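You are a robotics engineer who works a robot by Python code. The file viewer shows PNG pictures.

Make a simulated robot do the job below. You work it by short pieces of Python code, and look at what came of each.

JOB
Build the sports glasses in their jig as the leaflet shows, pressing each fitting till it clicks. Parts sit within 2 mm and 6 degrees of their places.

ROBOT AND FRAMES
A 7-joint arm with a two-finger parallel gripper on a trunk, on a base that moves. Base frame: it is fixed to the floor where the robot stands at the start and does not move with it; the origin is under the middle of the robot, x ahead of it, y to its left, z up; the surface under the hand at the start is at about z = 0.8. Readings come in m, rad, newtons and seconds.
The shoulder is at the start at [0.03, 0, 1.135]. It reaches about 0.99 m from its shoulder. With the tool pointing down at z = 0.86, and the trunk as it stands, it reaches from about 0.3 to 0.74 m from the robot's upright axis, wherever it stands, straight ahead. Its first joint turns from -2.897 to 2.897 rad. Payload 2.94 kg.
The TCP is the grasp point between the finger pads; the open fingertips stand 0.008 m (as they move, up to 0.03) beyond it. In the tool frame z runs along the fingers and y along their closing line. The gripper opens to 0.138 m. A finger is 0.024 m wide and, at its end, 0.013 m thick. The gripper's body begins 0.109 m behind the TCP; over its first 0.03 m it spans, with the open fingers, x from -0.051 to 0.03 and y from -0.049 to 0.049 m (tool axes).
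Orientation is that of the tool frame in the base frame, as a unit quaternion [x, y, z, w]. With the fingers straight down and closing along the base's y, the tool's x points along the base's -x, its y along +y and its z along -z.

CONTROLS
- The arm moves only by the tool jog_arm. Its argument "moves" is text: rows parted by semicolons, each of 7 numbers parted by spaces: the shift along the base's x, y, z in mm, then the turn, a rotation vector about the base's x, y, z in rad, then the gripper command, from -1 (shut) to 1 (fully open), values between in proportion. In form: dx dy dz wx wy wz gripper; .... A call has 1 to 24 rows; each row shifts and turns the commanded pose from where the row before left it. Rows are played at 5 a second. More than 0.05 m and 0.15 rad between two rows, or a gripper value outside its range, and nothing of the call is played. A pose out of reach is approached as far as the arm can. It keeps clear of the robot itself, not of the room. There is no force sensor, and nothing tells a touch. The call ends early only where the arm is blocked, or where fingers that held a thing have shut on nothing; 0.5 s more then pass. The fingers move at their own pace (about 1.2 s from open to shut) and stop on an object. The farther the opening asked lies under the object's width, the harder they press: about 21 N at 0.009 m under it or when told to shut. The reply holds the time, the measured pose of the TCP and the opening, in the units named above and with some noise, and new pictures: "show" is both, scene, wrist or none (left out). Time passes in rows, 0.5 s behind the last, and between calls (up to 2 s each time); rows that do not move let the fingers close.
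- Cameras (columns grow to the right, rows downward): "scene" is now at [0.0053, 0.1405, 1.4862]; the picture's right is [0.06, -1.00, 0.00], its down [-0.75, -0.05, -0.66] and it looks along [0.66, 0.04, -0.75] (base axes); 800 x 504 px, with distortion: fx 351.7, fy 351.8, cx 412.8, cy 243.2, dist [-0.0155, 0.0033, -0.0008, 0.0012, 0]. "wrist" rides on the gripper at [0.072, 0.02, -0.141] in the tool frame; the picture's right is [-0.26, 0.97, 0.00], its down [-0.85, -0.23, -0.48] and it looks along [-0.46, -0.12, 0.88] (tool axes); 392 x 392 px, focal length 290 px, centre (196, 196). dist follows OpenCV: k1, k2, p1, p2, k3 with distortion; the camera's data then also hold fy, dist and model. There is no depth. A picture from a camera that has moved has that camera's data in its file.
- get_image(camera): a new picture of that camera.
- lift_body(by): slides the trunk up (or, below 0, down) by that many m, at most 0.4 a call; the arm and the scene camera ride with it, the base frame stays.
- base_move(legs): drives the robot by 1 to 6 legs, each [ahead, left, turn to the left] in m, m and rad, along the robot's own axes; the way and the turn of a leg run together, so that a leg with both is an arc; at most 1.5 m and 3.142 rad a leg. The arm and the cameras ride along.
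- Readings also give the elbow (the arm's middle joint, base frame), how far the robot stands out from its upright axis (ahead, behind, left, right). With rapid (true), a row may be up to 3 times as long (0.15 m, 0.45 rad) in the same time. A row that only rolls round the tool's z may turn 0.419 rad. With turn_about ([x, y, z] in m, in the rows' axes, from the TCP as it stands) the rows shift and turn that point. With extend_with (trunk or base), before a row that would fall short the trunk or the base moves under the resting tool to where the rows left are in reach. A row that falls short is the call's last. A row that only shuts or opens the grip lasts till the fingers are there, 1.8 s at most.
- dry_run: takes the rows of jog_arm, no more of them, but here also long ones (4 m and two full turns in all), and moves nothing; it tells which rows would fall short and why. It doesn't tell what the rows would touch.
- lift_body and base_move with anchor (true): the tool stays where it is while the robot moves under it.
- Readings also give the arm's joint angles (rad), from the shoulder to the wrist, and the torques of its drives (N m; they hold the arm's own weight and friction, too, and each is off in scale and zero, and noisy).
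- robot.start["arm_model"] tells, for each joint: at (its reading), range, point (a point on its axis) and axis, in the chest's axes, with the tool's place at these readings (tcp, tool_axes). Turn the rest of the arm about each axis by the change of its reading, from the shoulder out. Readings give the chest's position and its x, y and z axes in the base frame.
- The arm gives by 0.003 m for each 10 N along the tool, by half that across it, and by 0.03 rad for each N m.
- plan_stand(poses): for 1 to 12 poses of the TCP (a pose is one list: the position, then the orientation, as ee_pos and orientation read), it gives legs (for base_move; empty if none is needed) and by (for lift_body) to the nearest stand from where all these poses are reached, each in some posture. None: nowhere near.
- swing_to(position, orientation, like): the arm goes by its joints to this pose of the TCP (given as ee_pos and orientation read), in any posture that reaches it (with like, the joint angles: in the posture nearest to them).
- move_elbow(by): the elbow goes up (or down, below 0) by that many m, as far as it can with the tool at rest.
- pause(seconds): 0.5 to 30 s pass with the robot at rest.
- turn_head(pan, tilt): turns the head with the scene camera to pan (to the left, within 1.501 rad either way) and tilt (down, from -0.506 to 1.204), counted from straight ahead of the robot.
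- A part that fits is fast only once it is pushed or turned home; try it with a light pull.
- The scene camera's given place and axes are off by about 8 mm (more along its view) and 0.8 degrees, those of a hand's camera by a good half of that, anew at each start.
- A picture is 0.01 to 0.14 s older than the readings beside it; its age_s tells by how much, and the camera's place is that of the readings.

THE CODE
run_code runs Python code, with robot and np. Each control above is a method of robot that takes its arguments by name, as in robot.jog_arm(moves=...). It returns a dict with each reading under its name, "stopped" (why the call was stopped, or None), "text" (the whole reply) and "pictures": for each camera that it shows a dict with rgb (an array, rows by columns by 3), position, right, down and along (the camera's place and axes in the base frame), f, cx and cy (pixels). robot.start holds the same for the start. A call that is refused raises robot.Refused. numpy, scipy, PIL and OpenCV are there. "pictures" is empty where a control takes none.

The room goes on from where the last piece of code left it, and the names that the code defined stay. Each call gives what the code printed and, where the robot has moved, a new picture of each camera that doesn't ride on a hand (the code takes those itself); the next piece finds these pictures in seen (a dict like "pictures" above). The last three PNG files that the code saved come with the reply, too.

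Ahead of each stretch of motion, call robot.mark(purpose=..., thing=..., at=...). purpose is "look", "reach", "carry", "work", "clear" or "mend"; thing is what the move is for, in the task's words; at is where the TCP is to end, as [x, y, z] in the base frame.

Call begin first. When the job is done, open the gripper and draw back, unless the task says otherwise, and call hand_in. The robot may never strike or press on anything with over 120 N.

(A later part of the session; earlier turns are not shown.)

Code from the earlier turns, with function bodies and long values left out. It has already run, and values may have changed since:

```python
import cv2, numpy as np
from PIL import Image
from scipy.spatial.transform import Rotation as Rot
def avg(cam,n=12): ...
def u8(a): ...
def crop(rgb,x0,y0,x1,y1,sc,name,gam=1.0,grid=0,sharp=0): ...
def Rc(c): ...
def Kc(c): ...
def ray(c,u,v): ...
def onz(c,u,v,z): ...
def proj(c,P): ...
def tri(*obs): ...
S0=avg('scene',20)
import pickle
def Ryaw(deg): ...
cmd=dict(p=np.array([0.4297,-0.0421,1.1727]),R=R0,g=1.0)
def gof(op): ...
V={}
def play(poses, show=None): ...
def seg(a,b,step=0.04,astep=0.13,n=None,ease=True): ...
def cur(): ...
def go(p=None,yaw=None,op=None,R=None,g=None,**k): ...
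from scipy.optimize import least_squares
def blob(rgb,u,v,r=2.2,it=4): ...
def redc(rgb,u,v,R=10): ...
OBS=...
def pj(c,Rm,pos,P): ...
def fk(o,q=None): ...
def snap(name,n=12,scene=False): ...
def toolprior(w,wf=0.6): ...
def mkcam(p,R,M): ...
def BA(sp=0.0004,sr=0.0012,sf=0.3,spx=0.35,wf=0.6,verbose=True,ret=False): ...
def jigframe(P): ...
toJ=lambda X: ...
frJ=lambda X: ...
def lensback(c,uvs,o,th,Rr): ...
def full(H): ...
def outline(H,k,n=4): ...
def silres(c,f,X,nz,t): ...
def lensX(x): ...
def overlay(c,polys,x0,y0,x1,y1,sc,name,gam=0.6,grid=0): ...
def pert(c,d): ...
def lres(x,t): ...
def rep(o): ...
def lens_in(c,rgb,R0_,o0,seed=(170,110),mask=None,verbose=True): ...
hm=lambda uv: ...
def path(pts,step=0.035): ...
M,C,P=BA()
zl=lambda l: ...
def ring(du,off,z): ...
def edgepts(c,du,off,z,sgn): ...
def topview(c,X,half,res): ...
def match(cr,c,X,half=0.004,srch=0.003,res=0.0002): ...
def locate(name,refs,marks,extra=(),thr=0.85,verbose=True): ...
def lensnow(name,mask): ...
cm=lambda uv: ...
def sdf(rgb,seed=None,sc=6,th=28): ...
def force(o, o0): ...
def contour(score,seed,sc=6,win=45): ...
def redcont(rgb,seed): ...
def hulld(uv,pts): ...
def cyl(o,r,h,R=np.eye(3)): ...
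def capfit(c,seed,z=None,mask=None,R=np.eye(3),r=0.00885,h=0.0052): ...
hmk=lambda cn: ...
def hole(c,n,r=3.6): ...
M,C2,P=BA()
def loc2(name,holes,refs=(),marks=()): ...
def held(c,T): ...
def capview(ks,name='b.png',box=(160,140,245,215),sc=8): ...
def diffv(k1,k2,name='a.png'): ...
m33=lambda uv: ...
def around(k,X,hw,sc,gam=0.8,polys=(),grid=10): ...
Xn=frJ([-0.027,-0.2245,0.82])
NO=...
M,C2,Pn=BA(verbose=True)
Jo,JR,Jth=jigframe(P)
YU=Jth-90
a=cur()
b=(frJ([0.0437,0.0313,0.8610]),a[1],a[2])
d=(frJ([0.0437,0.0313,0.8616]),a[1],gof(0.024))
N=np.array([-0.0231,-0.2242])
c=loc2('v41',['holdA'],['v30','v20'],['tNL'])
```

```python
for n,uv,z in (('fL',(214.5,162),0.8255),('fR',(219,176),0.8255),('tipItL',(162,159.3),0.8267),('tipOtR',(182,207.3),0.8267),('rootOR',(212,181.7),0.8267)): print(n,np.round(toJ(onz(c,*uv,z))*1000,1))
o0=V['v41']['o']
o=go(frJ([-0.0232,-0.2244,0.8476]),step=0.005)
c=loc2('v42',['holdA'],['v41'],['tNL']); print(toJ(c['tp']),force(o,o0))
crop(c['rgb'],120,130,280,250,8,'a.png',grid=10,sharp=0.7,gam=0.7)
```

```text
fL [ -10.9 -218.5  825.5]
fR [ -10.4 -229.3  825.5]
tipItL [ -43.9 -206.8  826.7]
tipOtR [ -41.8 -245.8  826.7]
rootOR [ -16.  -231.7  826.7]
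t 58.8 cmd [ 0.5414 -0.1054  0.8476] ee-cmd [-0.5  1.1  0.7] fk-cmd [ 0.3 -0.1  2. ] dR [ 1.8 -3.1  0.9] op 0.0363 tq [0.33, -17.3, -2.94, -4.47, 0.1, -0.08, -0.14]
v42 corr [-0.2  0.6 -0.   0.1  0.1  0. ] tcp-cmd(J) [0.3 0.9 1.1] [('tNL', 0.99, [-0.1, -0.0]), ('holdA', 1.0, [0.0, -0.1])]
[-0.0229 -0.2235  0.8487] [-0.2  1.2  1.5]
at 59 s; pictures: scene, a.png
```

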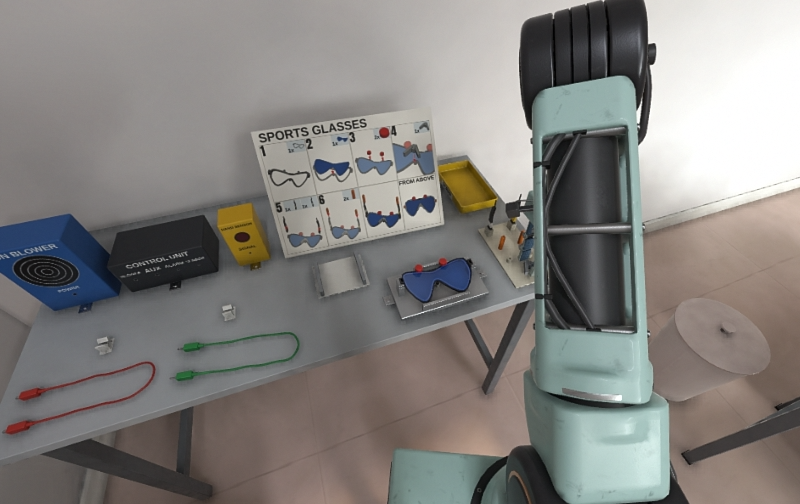

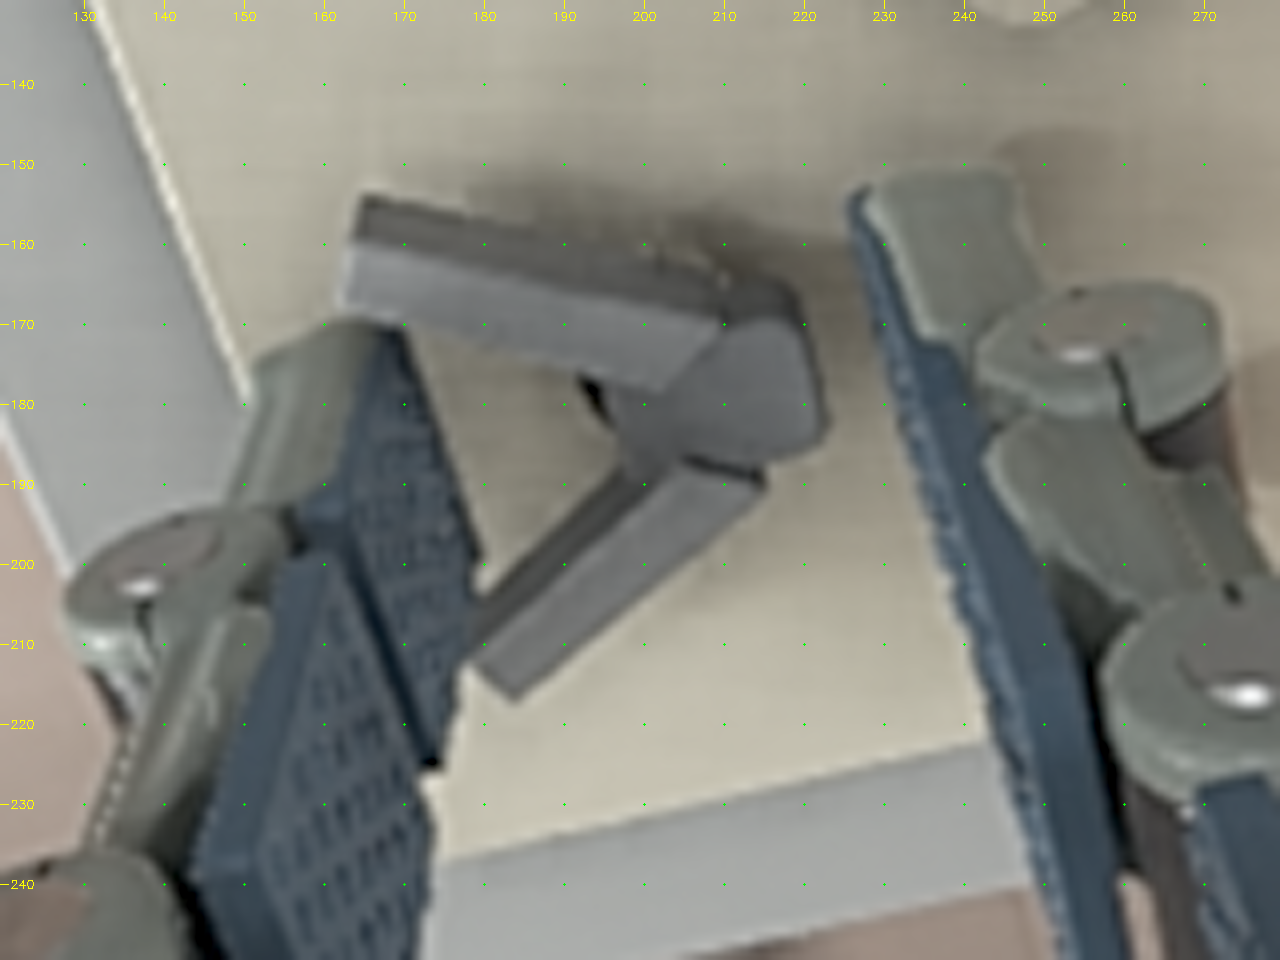

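```python
a=cur(); b=(frJ([-0.0232,-0.2246,0.8472]),a[1],gof(0.029)); d=(b[0],a[1],gof(0.014))
o=play(seg(a,b,n=2)+seg(b,d,n=3))
c=loc2('v43',['holdA'],['v41'],['tNL']); print(toJ(c['tp']),force(o,o0))
crop(c['rgb'],140,130,260,240,8,'a.png',grid=10,sharp=0.7,gam=0.7)
if 0.02<o['opening']<0.03:
    robot.mark(purpose='carry',thing='nose piece',at=list(frJ([-0.001,0,0.861])))
    s0=toJ(cmd['p'])
    path([(frJ(s0+[0,0,0.010]),None,None,0.005),(frJ(s0+[0,0.0,0.025]),None,None),(frJ(s0+[0,0.0,0.05]),None,None)])
    c=loc2('v44',['holdA'],['v41'],['tNL']); print(toJ(c['tp']))
    crop(c['rgb'],140,130,260,240,8,'b.png',grid=10,sharp=0.7,gam=0.7)
```

```text
t 60.0 cmd [ 0.5415 -0.1056  0.8472] ee-cmd [ 0.  -0.  -0.4] fk-cmd [0.8 0.7 1.1] dR [ 1.4 -4.6  3.5] op 0.0266 tq [-0.07, -17.74, -2.98, -5.08, 0.05, -0.03, -0.11]
v43 corr [-0.7  0.4 -0.1  0.1  0.1  0. ] tcp-cmd(J) [0.3 1.2 0.3] [('tNL', 0.99, [-0.1, -0.1]), ('holdA', 1.0, [-0.1, -0.0])]
[-0.0229 -0.2234  0.8475] [-0.9  1.2  0.8]
t 61.3 cmd [ 0.5415 -0.1056  0.8972] ee-cmd [ 0.2  0.6 -0.5] fk-cmd [1.  1.9 0.4] dR [1.1 1.5 3. ] op 0.0266 tq [-0.12, -16.83, -2.84, -5.0, 0.05, 0.03, -0.03]
v44 corr [-0.7 -0.1  0.2 -0.   0.4  0.1] tcp-cmd(J) [0.6 1.6 0. ] [('tNL', 0.98, [-0.4, 0.0]), ('holdA', 1.0, [0.1, 0.0])]
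[-0.0226 -0.223   0.8972]
at 61 s; pictures: scene, a.png, b.png
```

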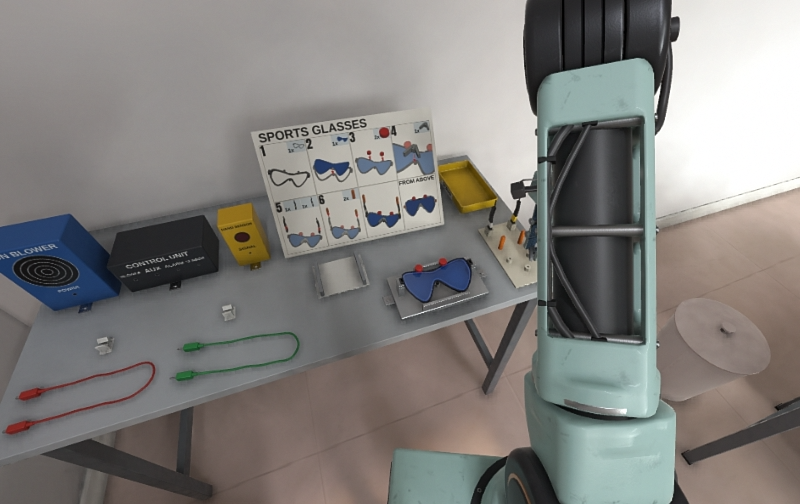

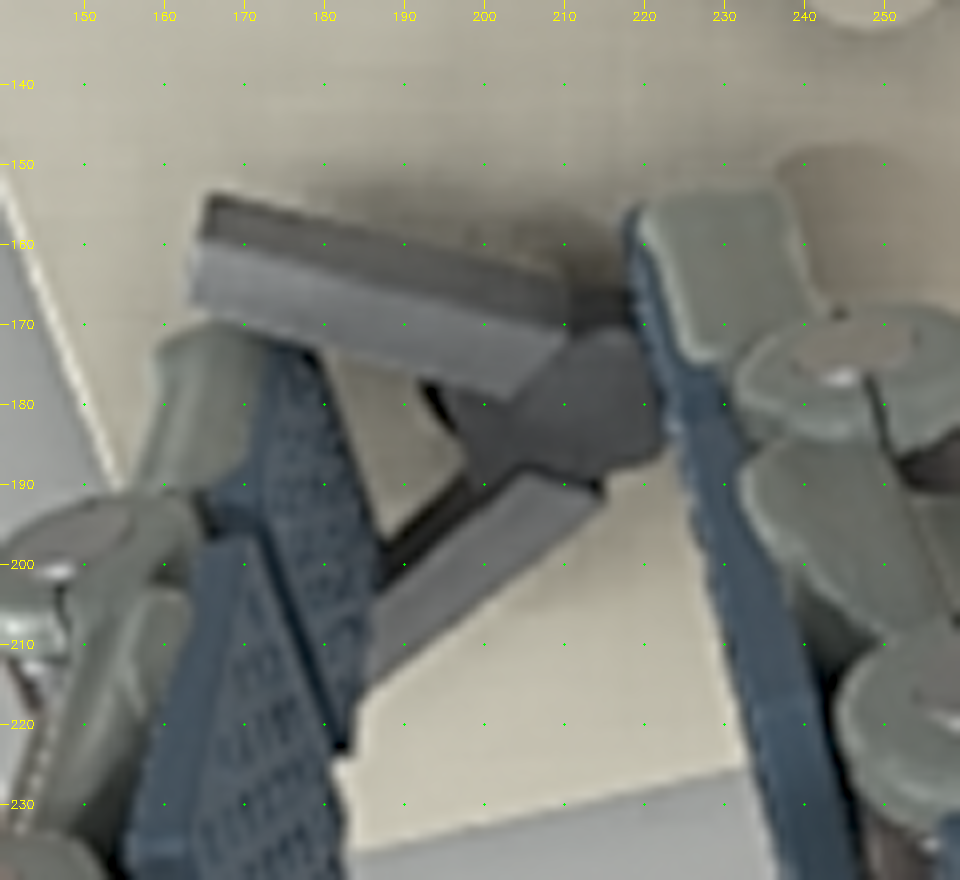

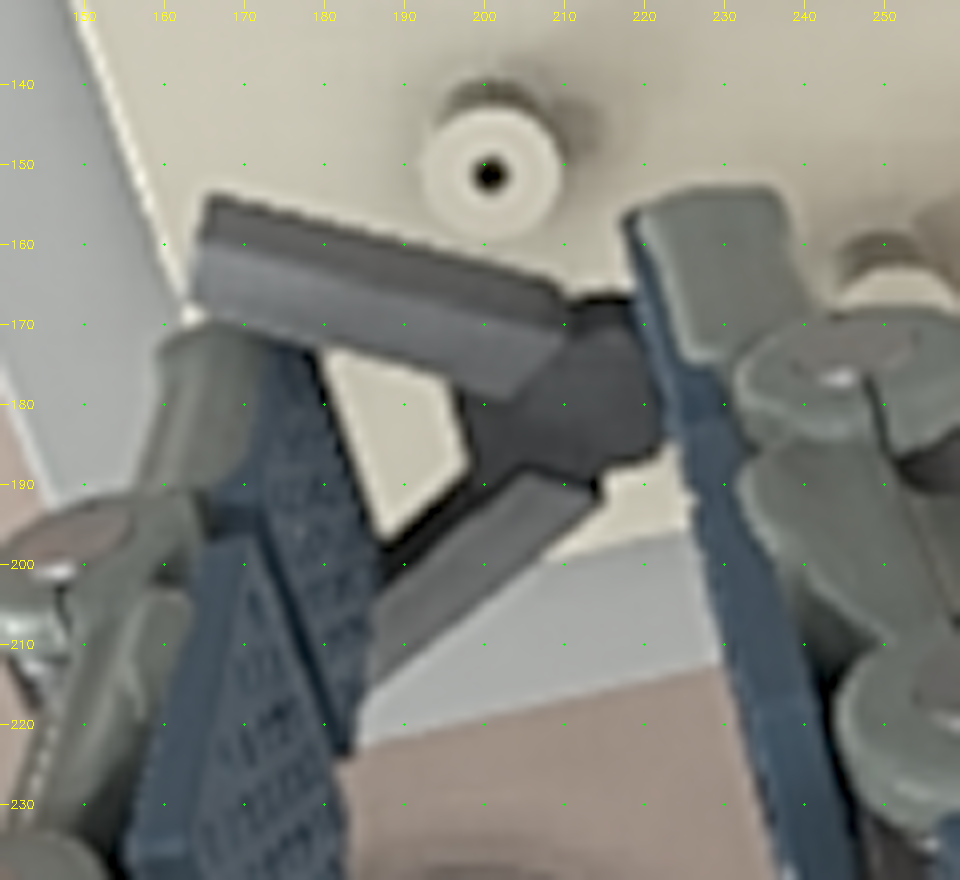

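```python
uv=blob(C['v44']['rgb'],200.7,151.2,r=3.3,it=6); Xh=onz(C['v44'],*uv,0.8154); print(uv,toJ(Xh))
c=C['v43']; pinT=c['tR'].inv().apply(Xh-c['tp']); print('pinT',pinT)
def tcp_for(Xj,T,yaw=None):
    R=cmd['R'] if yaw is None else Ryaw(yaw); return toJ(frJ(Xj)-R.apply(T))
H=tcp_for([0,0.0002,0.8283],pinT); print(H)
path([(frJ([-0.022,-0.205,0.912]),None,None),(frJ([H[0]-0.003,H[1]-0.028,0.912]),None,None,0.045),(frJ([H[0],H[1]-0.004,0.906]),None,None),(frJ([H[0],H[1],0.898]),None,None)])
c=loc2('v45',[],['v8','v16','v33'],['barL','nbarL','pNL']); print('pin',held(c,pinT))
uv=hole(c,'nose',r=3); print(uv,toJ(onz(c,*uv,P['nose'][2])))
overlay(c,[P['nose']],120,80,280,240,7,'a.png',grid=10)
```

```text
(np.float64(200.85), np.float64(151.43)) [-0.0227 -0.2242  0.8154]
pinT [-0.0008  0.0001  0.0321]
[-0.0001  0.001   0.8604]
t 63.1 cmd [0.4722 0.1103 0.898 ] ee-cmd [ 3.5 -0.2  0.2] fk-cmd [ 2.6 -0.   0.9] dR [-0.2  4.3  2.8] op 0.0266 tq [0.46, -14.63, -2.02, -4.62, 0.16, -0.09, -0.13]
v45 corr [ 0.3  0.5 -0.3  0.1 -0.1  0. ] tcp-cmd(J) [ 2.9 -0.6  0.4] [('nbarL', 0.99, [0.4, -0.5]), ('pNL', 1.0, [-0.2, 0.2])]
pin [ 0.0028 -0.0003  0.8663]
(197.05, 155.45) [-0.0002  0.0006  0.8273]
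at 63 s; pictures: scene, a.png
```

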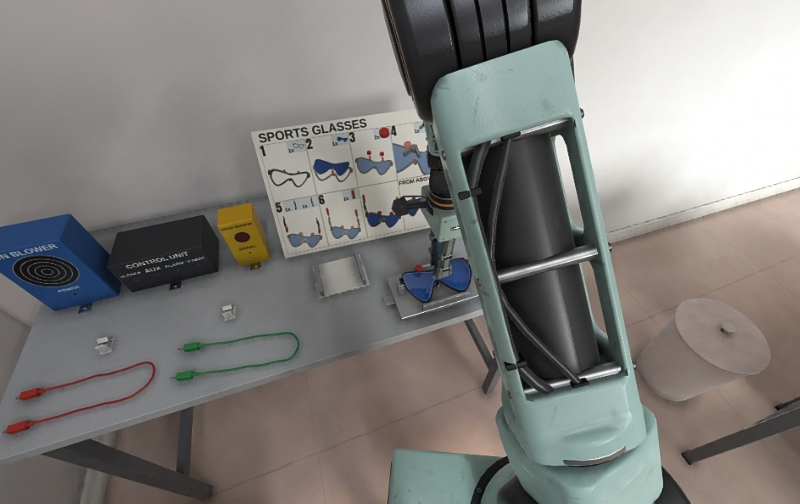

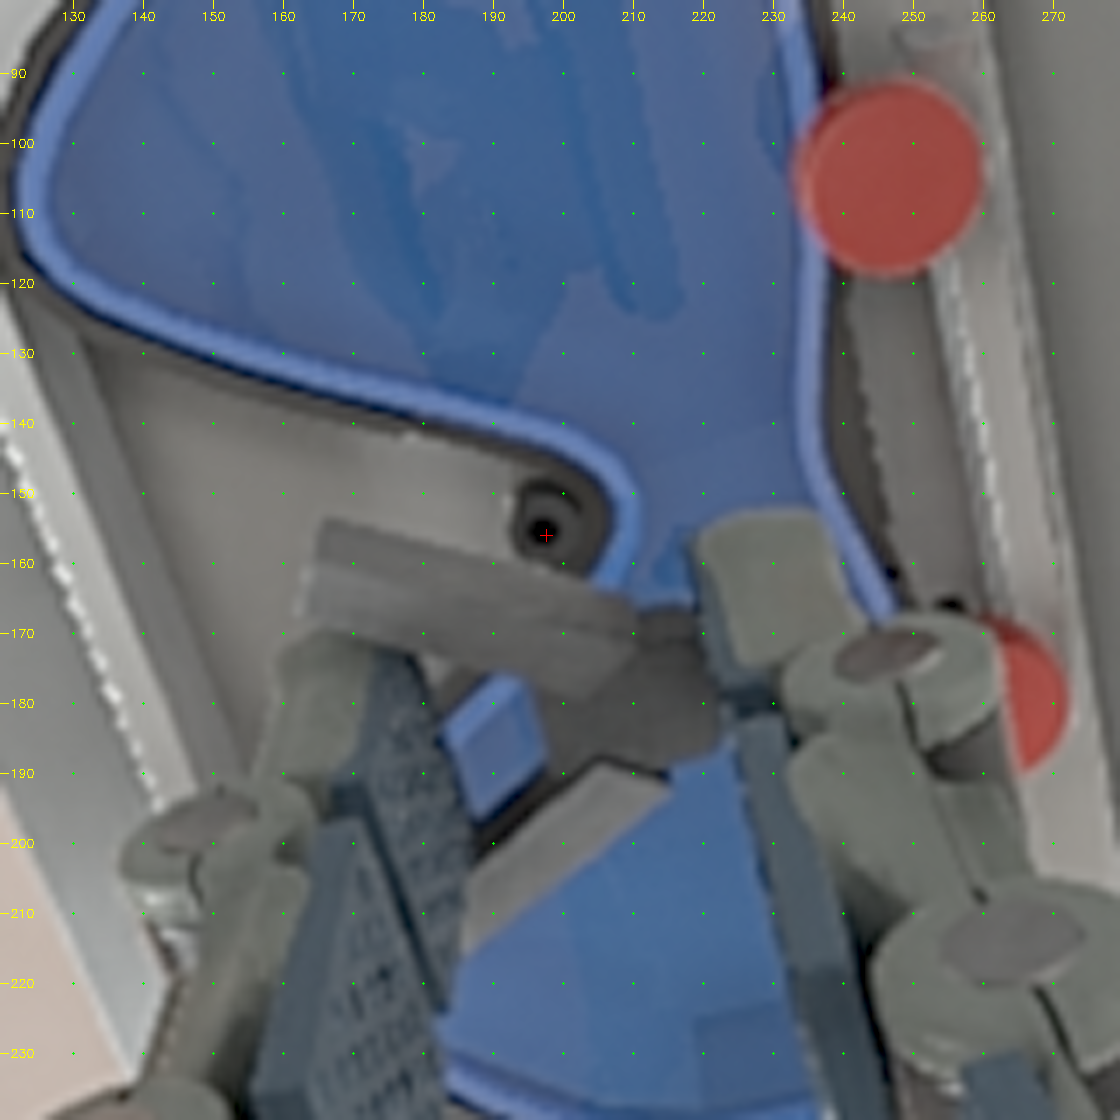

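```python
X=capfit(c,(246.5,105),0.8355); print('capL',toJ(X[0])); P['capL']=X[0]+[0,0,0.003]
HALF={'capL':0.011,'hinL':0.007,'hinR':0.007}
def locate(name,refs,marks,extra=(),thr=0.85,verbose=True):
    w=V[name]; p,R=toolprior(w); c=mkcam(p,R,M); c['rgb']=w['rgb']; ob=[]
    for n in marks:
        X=P[n]
        best=max([match(C[r],c,X,half=HALF.get(n,0.004)) for r in refs],key=lambda t:t[1])
        if best[1]>thr: ob.append((n,X,best[0],best[1]))
    for n,uv in extra: ob.append((n,P[n],np.array(uv),1))
    def cam(x): return mkcam(p+x[:3],Rot.from_rotvec(x[3:])*R,M)
    def r(x): c=cam(x); return np.concatenate([(proj(c,X)[0]-uv)/0.25 for n,X,uv,_ in ob]+[x[:3]/0.0005,x[3:]/0.0012])
    s=least_squares(r,np.zeros(6),x_scale=1e-3,loss='soft_l1',f_scale=1.5); c=cam(s.x); c['rgb']=w['rgb']; C[name]=c
    if verbose: print(name,'corr',np.round(s.x*1000,1),'tcp-cmd(J)',np.round((c['tp']-w['cmd']['p'])@JR*1000,1),[(n,round(float(sc),2),np.round(proj(c,X)[0]-uv,1).tolist()) for n,X,uv,sc in ob])
    return c
NM=['capL','hinL','nbarL','fc1','fc2']
H=tcp_for([-0.0002,0.0006,0.8283],pinT); print(H)
path([(frJ([H[0],H[1],0.875]),None,None,0.008),(frJ([H[0],H[1],0.8700]),None,None,0.0025)])
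c=loc2('v46',[],['v45'],NM); print('pin',held(c,pinT)); o0=V['v46']['o']
```

```text
capL [0.0435 0.0304 0.8355]
[-0.0003  0.0014  0.8604]
t 64.4 cmd [0.4719 0.1106 0.87  ] ee-cmd [2.2 0.4 0.1] fk-cmd [ 2.2  0.5 -0. ] dR [0.8 2.7 2.4] op 0.0266 tq [0.0, -14.73, -1.55, -4.23, 0.16, -0.14, -0.11]
v46 corr [0.4 0.1 0.4 0.  0.1 0. ] tcp-cmd(J) [ 2.3 -0.4 -0.1] [('capL', 0.92, [0.3, 0.0]), ('hinL', 0.99, [0.1, 0.1]), ('nbarL', 0.99, [-0.2, 0.1]), ('fc1', 1.0, [-0.3, -0.0]), ('fc2', 1.0, [0.1, -0.1])]
pin [0.002  0.0003 0.8377]
at 64 s; pictures: scene
```

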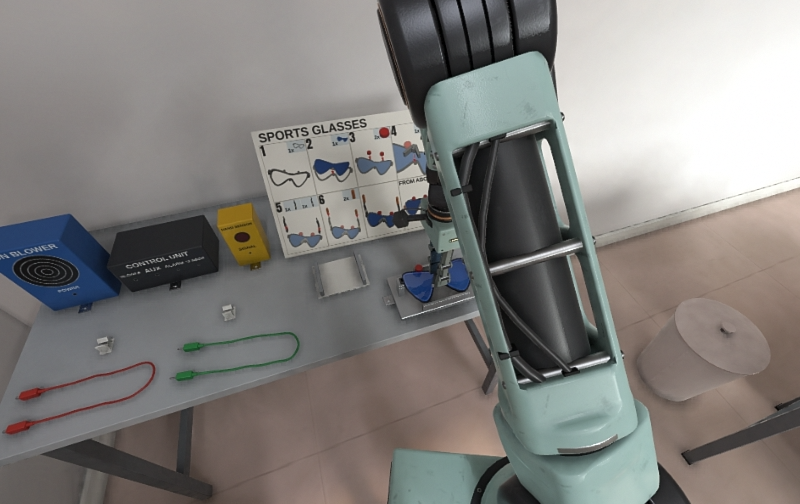

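```python
tgt=np.array([-0.0002,0.0006])
def trim(name,tgt,T,refs,marks,dz=-0.0005,gain=0.5,tol=0.00045,maxit=3,c=None,holes=()):
    for i in range(maxit):
        e=tgt-held(c,T)[:2]
        if np.linalg.norm(e)<tol: return c,True
        o=go(cmd['p']+JR@np.r_[gain*e,dz],n=2)
        c=loc2(name+'_%d'%i,holes,refs,marks); print('  held',held(c,T),'err',np.round((held(c,T)[:2]-tgt)*1000,2),force(o,o0))
    return c,np.linalg.norm(tgt-held(c,T)[:2])<tol
c,ok=trim('v47',tgt,pinT,['v46'],NM,c=c,dz=-0.0006,maxit=2); print(ok)
```

```text
t 65.0 cmd [0.4708 0.1103 0.8694] ee-cmd [ 1.2 -1.1 -0.7] fk-cmd [ 1.8  0.9 -0.3] dR [1.6 1.3 1.6] op 0.0266 tq [0.33, -15.2, -2.06, -4.06, 0.18, -0.06, -0.09]
v47_0 corr [-0.1  0.  -0.3  0.  -0.3  1.7] tcp-cmd(J) [ 1.5  0.  -0.8] [('capL', 0.98, [0.2, -0.1]), ('hinL', 0.98, [-0.2, 0.1]), ('nbarL', 0.99, [0.1, 0.0]), ('fc1', 0.99, [-0.2, -0.2]), ('fc2', 1.0, [0.1, 0.1])]
  held [0.0001 0.0009 0.8364] err [0.34 0.28] [ 0.9  0.6 -1.7]
True
at 65 s; pictures: scene
```

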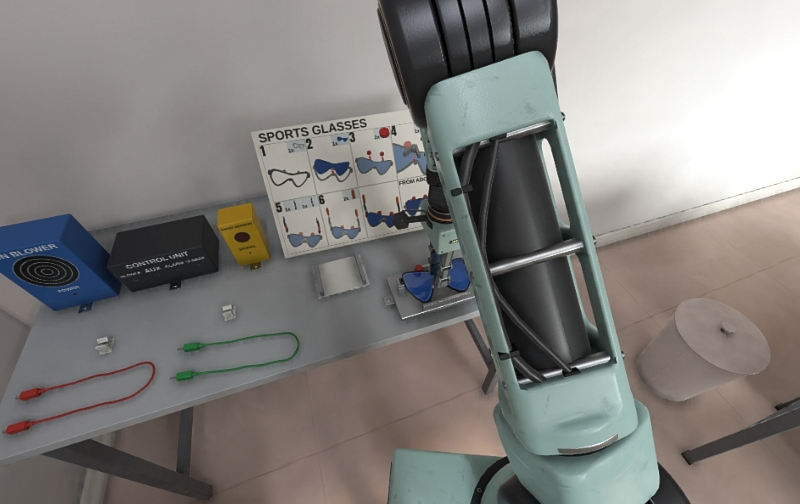

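```python
robot.mark(purpose='work',thing='nose piece',at=list(frJ([H[0],H[1],0.860])))
o=go(cmd['p']+JR@[0.0003,0,-0.0052],n=3)
c=loc2('v48',[],['v46'],NM); print('pin',held(c,pinT),force(o,o0))
```

```text
t 65.8 cmd [0.4711 0.1105 0.8642] ee-cmd [0.4 1.2 1.8] fk-cmd [0.2 1.4 1.2] dR [1.3 2.8 1.2] op 0.0266 tq [-0.41, -14.06, -2.37, -4.67, 0.1, -0.12, -0.03]
v48 corr [ 0.1 -0.1 -0.   0.  -0.4  1. ] tcp-cmd(J) [0.7 1.1 0.9] [('capL', 0.97, [0.3, -0.0]), ('hinL', 0.99, [-0.1, 0.0]), ('nbarL', 0.98, [0.2, 0.0]), ('fc1', 1.0, [-0.2, -0.1]), ('fc2', 1.0, [-0.1, 0.1])]
pin [-0.0003  0.002   0.833 ] [-1.   0.7  1.5]
at 66 s; pictures: scene
```

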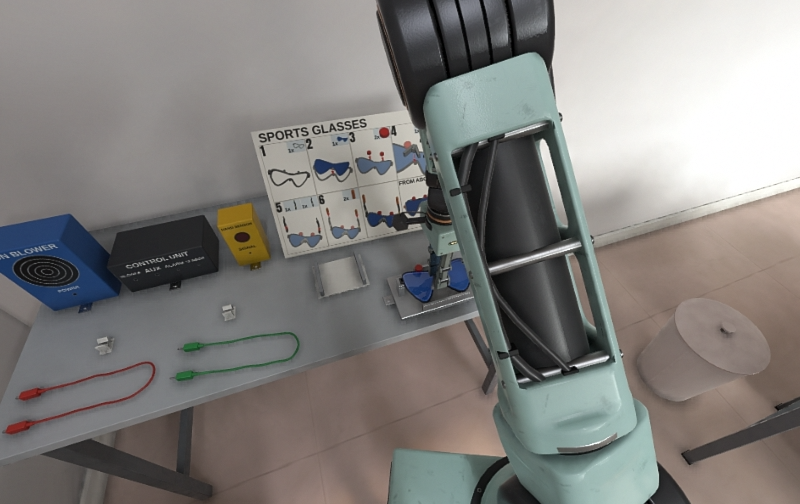

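```python
o=go(cmd['p']+JR@[0.0002,-0.0009,0.0],n=3)
c=loc2('v49',[],['v46'],NM); print('pin',held(c,pinT),force(o,o0))
```

```text
t 66.8 cmd [0.4716 0.1097 0.8642] ee-cmd [0.1 1.  0.5] fk-cmd [1.3 0.8 1.1] dR [1.5 2.9 0.2] op 0.0266 tq [0.11, -14.81, -1.96, -4.4, 0.16, -0.07, -0.12]
v49 corr [-0.1  0.1 -0.1 -0.2 -0.3  1.1] tcp-cmd(J) [1.1 0.6 0.8] [('capL', 0.97, [0.2, -0.0]), ('hinL', 0.99, [-0.3, -0.0]), ('nbarL', 0.99, [0.2, 0.2]), ('fc1', 1.0, [-0.2, 0.1]), ('fc2', 1.0, [0.1, -0.2])]
pin [0.0003 0.0006 0.8329] [ 0.   0.5 -0.4]
at 67 s; pictures: scene
```

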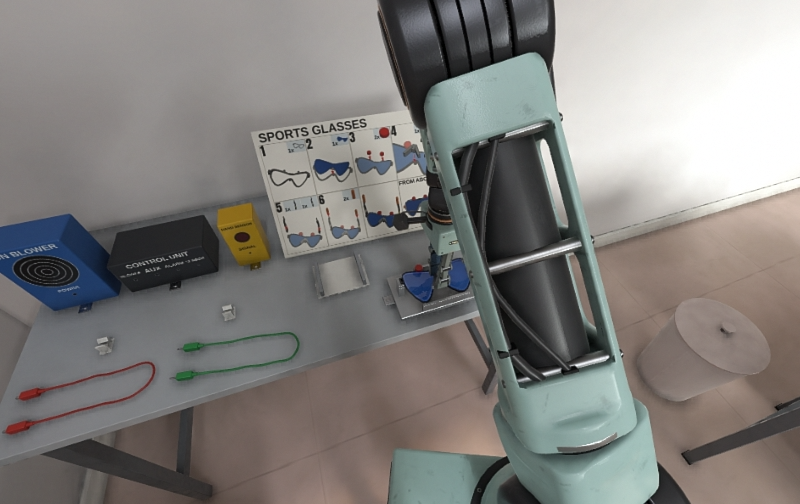

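```python
o=go(cmd['p']+JR@[0.0,0.0001,-0.004],n=3)
c=loc2('v50',[],['v46'],NM); print('pin',held(c,pinT),force(o,o0))
if held(c,pinT)[2]<0.8308:
    o=go(cmd['p']+JR@[0.0002,0.0002,-0.007],n=4)
    c=loc2('v51',[],['v46'],NM); print('pin',held(c,pinT),force(o,o0))
    diffv('v50','v51')
```

```text
t 67.6 cmd [0.4716 0.1098 0.8602] ee-cmd [0.5 0.8 1.1] fk-cmd [-0.   1.4  0.6] dR [1.4 2.3 2.7] op 0.0266 tq [0.17, -14.16, -1.77, -3.54, 0.06, 0.11, -0.07]
v50 corr [ 0.4 -0.3  0.2 -0.1 -0.5  0.8] tcp-cmd(J) [0.6 0.8 0.7] [('capL', 0.95, [0.4, 0.1]), ('hinL', 0.98, [-0.2, 0.1]), ('nbarL', 1.0, [0.2, 0.2]), ('fc1', 1.0, [-0.3, -0.1]), ('fc2', 1.0, [0.1, -0.2])]
pin [-0.0002  0.0008  0.8288] [1.1 0.3 0.5]
t 68.6 cmd [0.4717 0.1101 0.8532] ee-cmd [ 0.3 -0.9  5.9] fk-cmd [-0.4 -0.2  5.8] dR [ 3.3 -0.8  0.8] op 0.0266 tq [0.46, -8.14, -0.61, -1.75, 0.15, -0.57, -0.01]
v51 corr [ 0.5  0.6  0.7 -0.1 -0.3  0.8] tcp-cmd(J) [0.5 0.5 6.6] [('capL', 0.94, [0.5, 0.1]), ('hinL', 0.99, [-0.2, -0.0]), ('nbarL', 0.99, [0.1, 0.4]), ('fc1', 1.0, [-0.2, -0.1]), ('fc2', 1.0, [0.1, -0.3])]
pin [-0.      0.0007  0.8277] [-1.5  1.2 16.1]
at 69 s; pictures: scene, a.png
```

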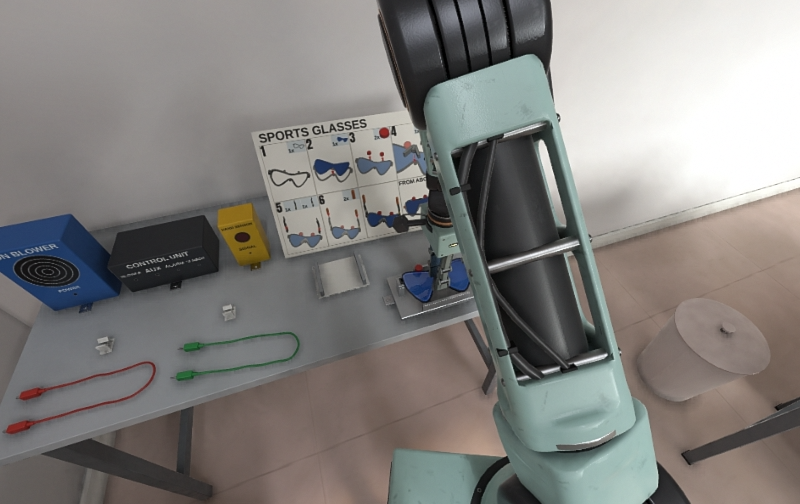

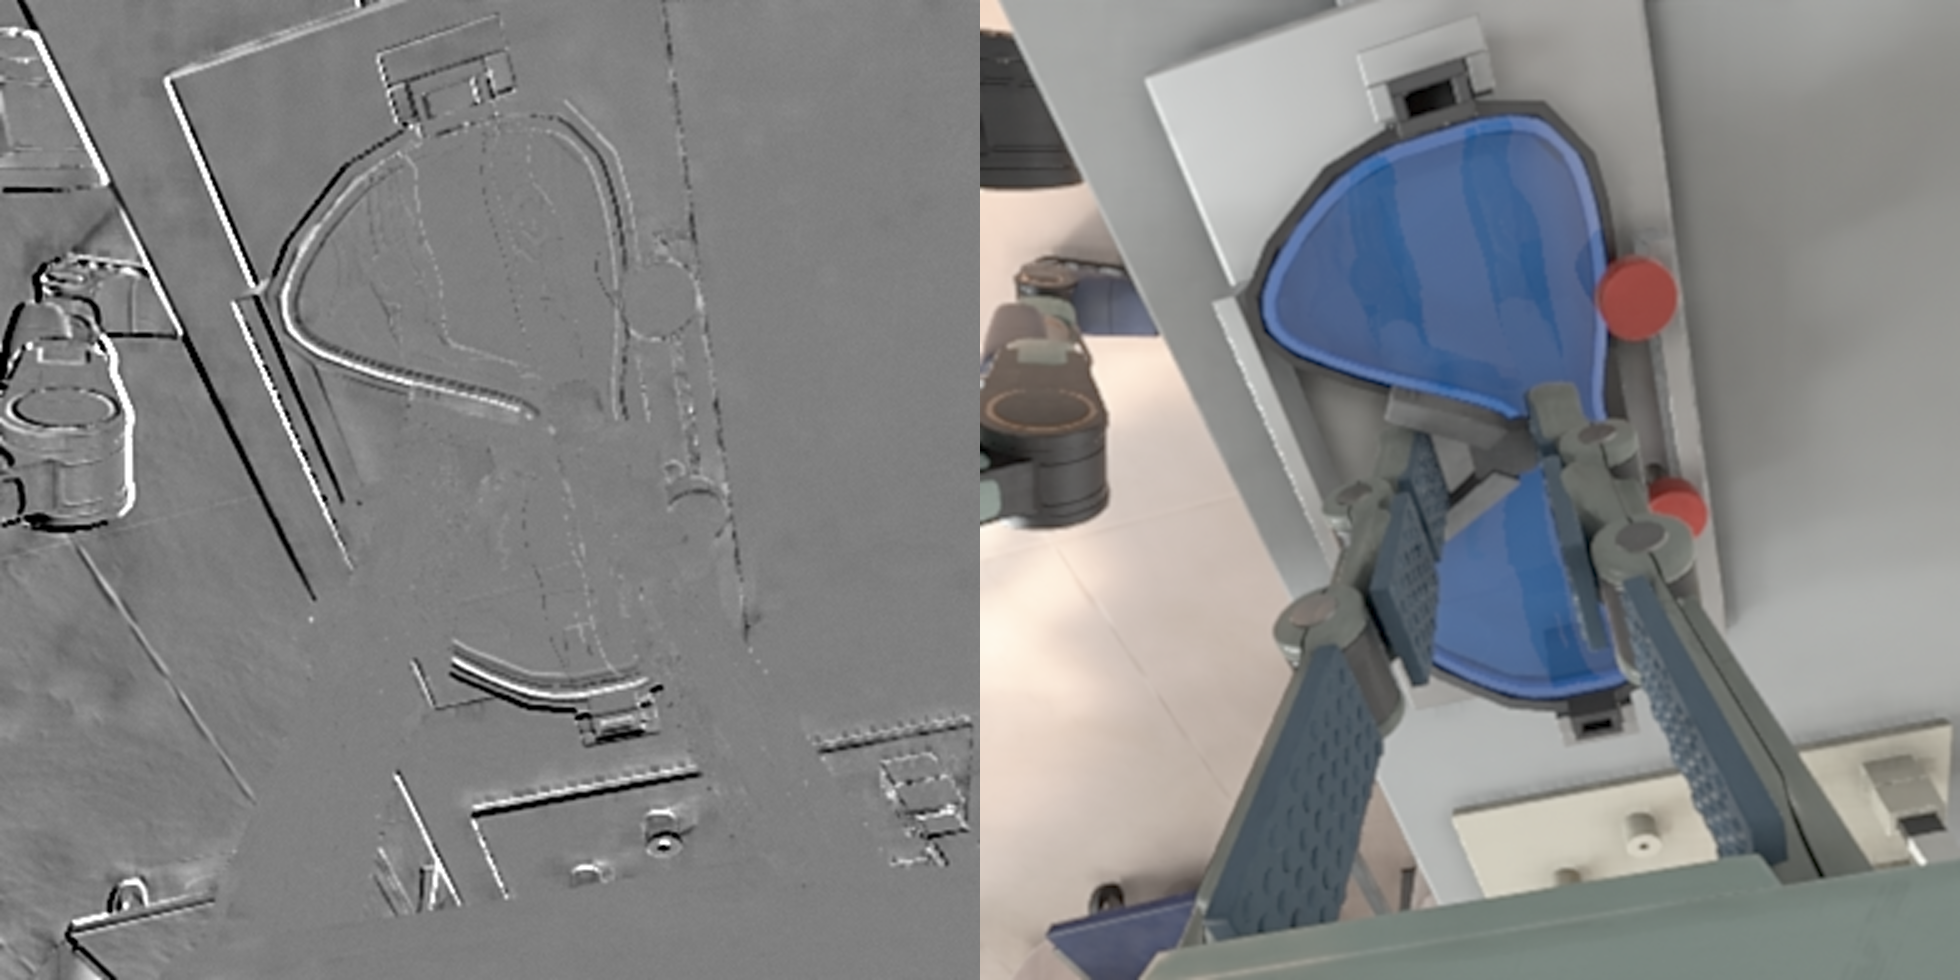

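```python
pj_=toJ(cmd['p'])
o=go(frJ([pj_[0]+0.0002,pj_[1]+0.0002,0.8618]),n=4)
c=loc2('v52',[],['v46'],['nbarL','pNL']); print('pin',held(c,pinT),force(o,o0))
diffv('v51','v52')
```

```text
t 69.7 cmd [0.4718 0.1103 0.8618] ee-cmd [ 0.4  2.2 -1.2] fk-cmd [-0.7  0.2 -0.7] dR [-1.4  1.  -0. ] op 0.0266 tq [-1.51, -15.53, -1.19, -4.87, 0.36, 0.33, -0.04]
v52 corr [ 0.7 -0.6  0.3  0.2  0.2  0.3] tcp-cmd(J) [ 0.4  0.4 -0.5] [('nbarL', 0.99, [0.3, 0.2]), ('pNL', 0.99, [-0.2, -0.1])]
pin [-0.0001  0.0007  0.8292] [-0.2 -2.  -1.9]
at 70 s; pictures: scene, a.png
```

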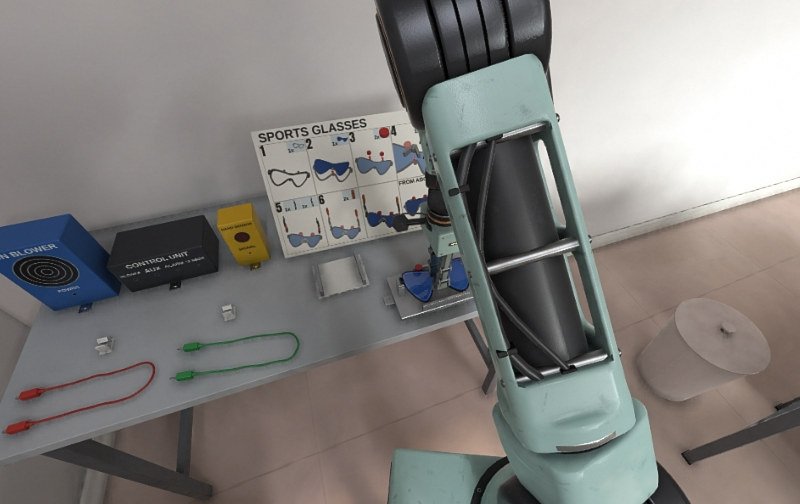

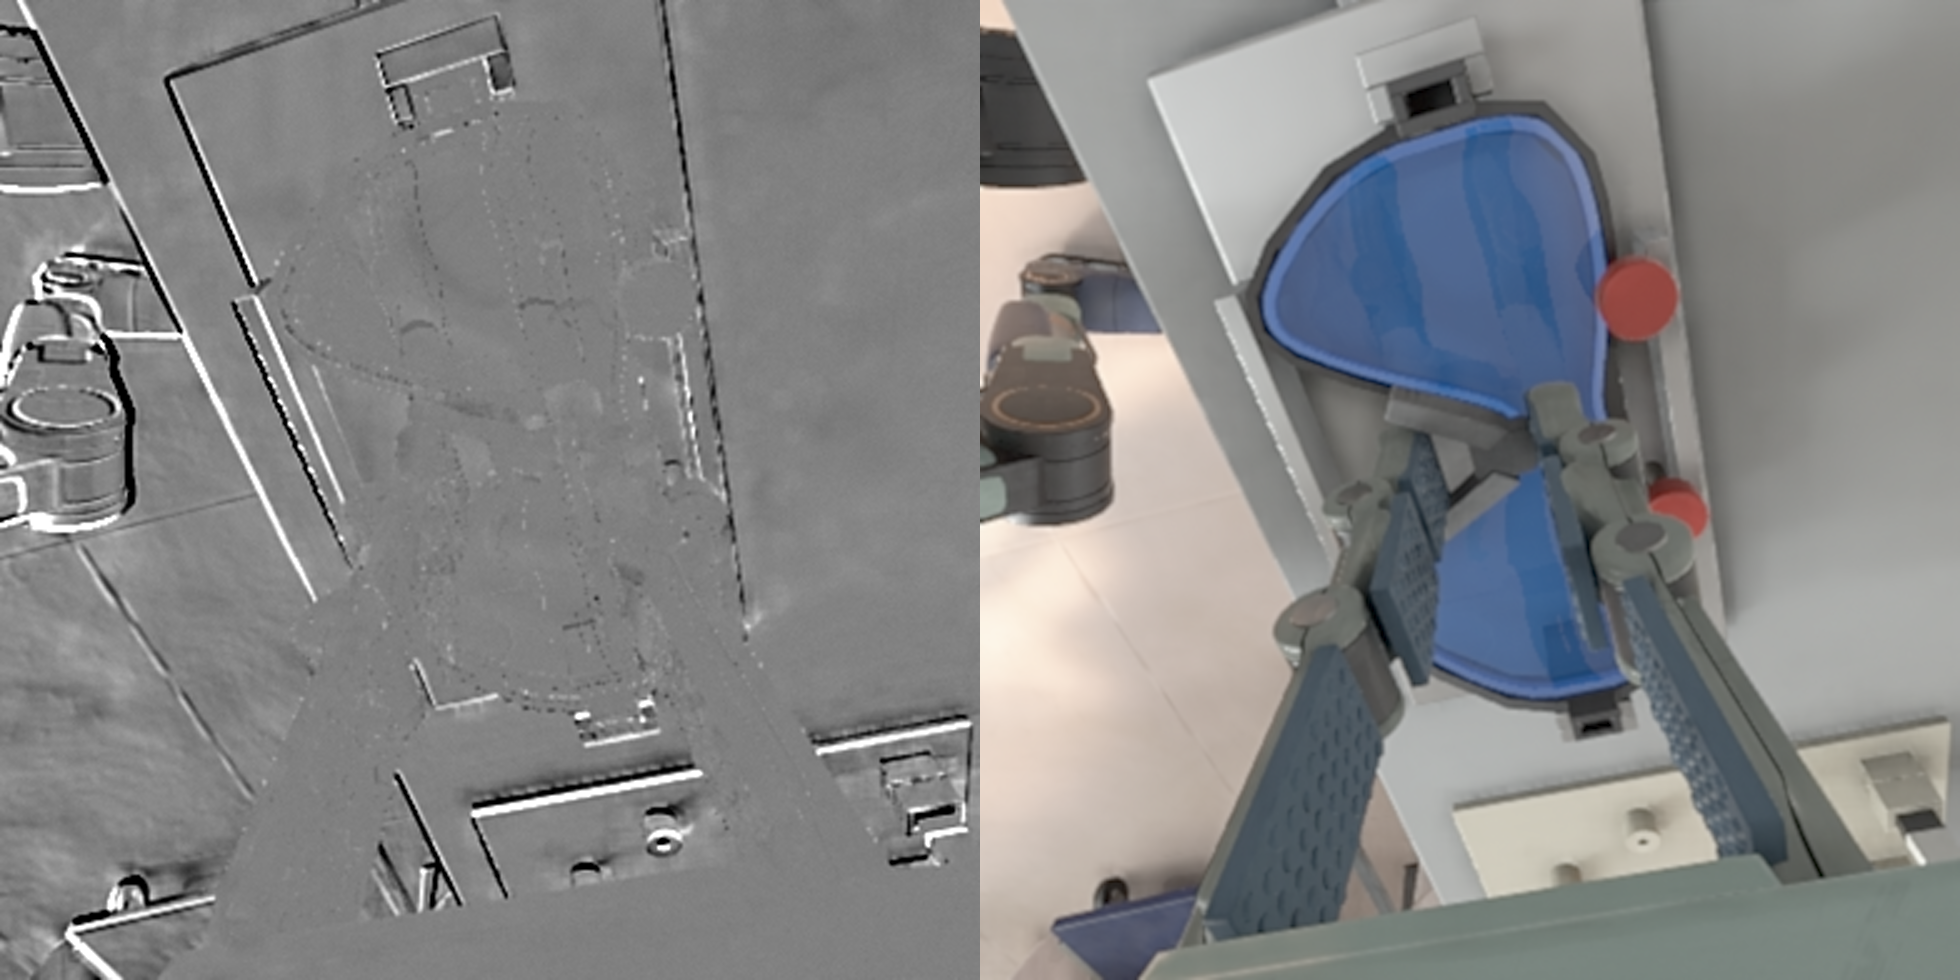

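```python
pickle.dump((S0,V),open('views.pkl','wb'))
# rectify leaflet from wrist views
A=np.array([0.5438,0.5,0.8]);B=np.array([0.6905,0.1003,0.8]); up=np.array([0.149,0.055,0.262]); up/=np.linalg.norm(up); ex=(B-A)/np.linalg.norm(B-A)
def rect(c,x0,x1,y0,y1,res=0.0003):
    X,Y=np.meshgrid(np.arange(x0,x1,res),np.arange(y1,y0,-res)); uv=pj(c,Rc(c),c['position'],A+X.reshape(-1,1)*ex+Y.reshape(-1,1)*up).astype(np.float32)
    return u8(255*(np.clip(cv2.remap(c['rgb'].astype(np.float32),uv[:,0].reshape(X.shape),uv[:,1].reshape(X.shape),cv2.INTER_CUBIC),0,255)/255)**0.8)
Image.fromarray(np.vstack([rect(C[k],0,0.43,0,0.15) for k in ('v4','v5','S0')])).save('a.png')
ims=[overlay(C[k],[],*b,sc,None,gam=0.6,grid=10) for k,b,sc in (('v1',(195,228,260,340),9),('S0',(478,188,528,244),18))]
Image.fromarray(np.hstack(ims)).save('b.png')
ims=[overlay(C[k],[],300,0,392,290,5,None,gam=0.6,grid=10) for k in ('v20','v30','v44')]
Image.fromarray(np.hstack(ims)).save('c.png')
```

```text
at 70 s; pictures: a.png, b.png, c.png
```

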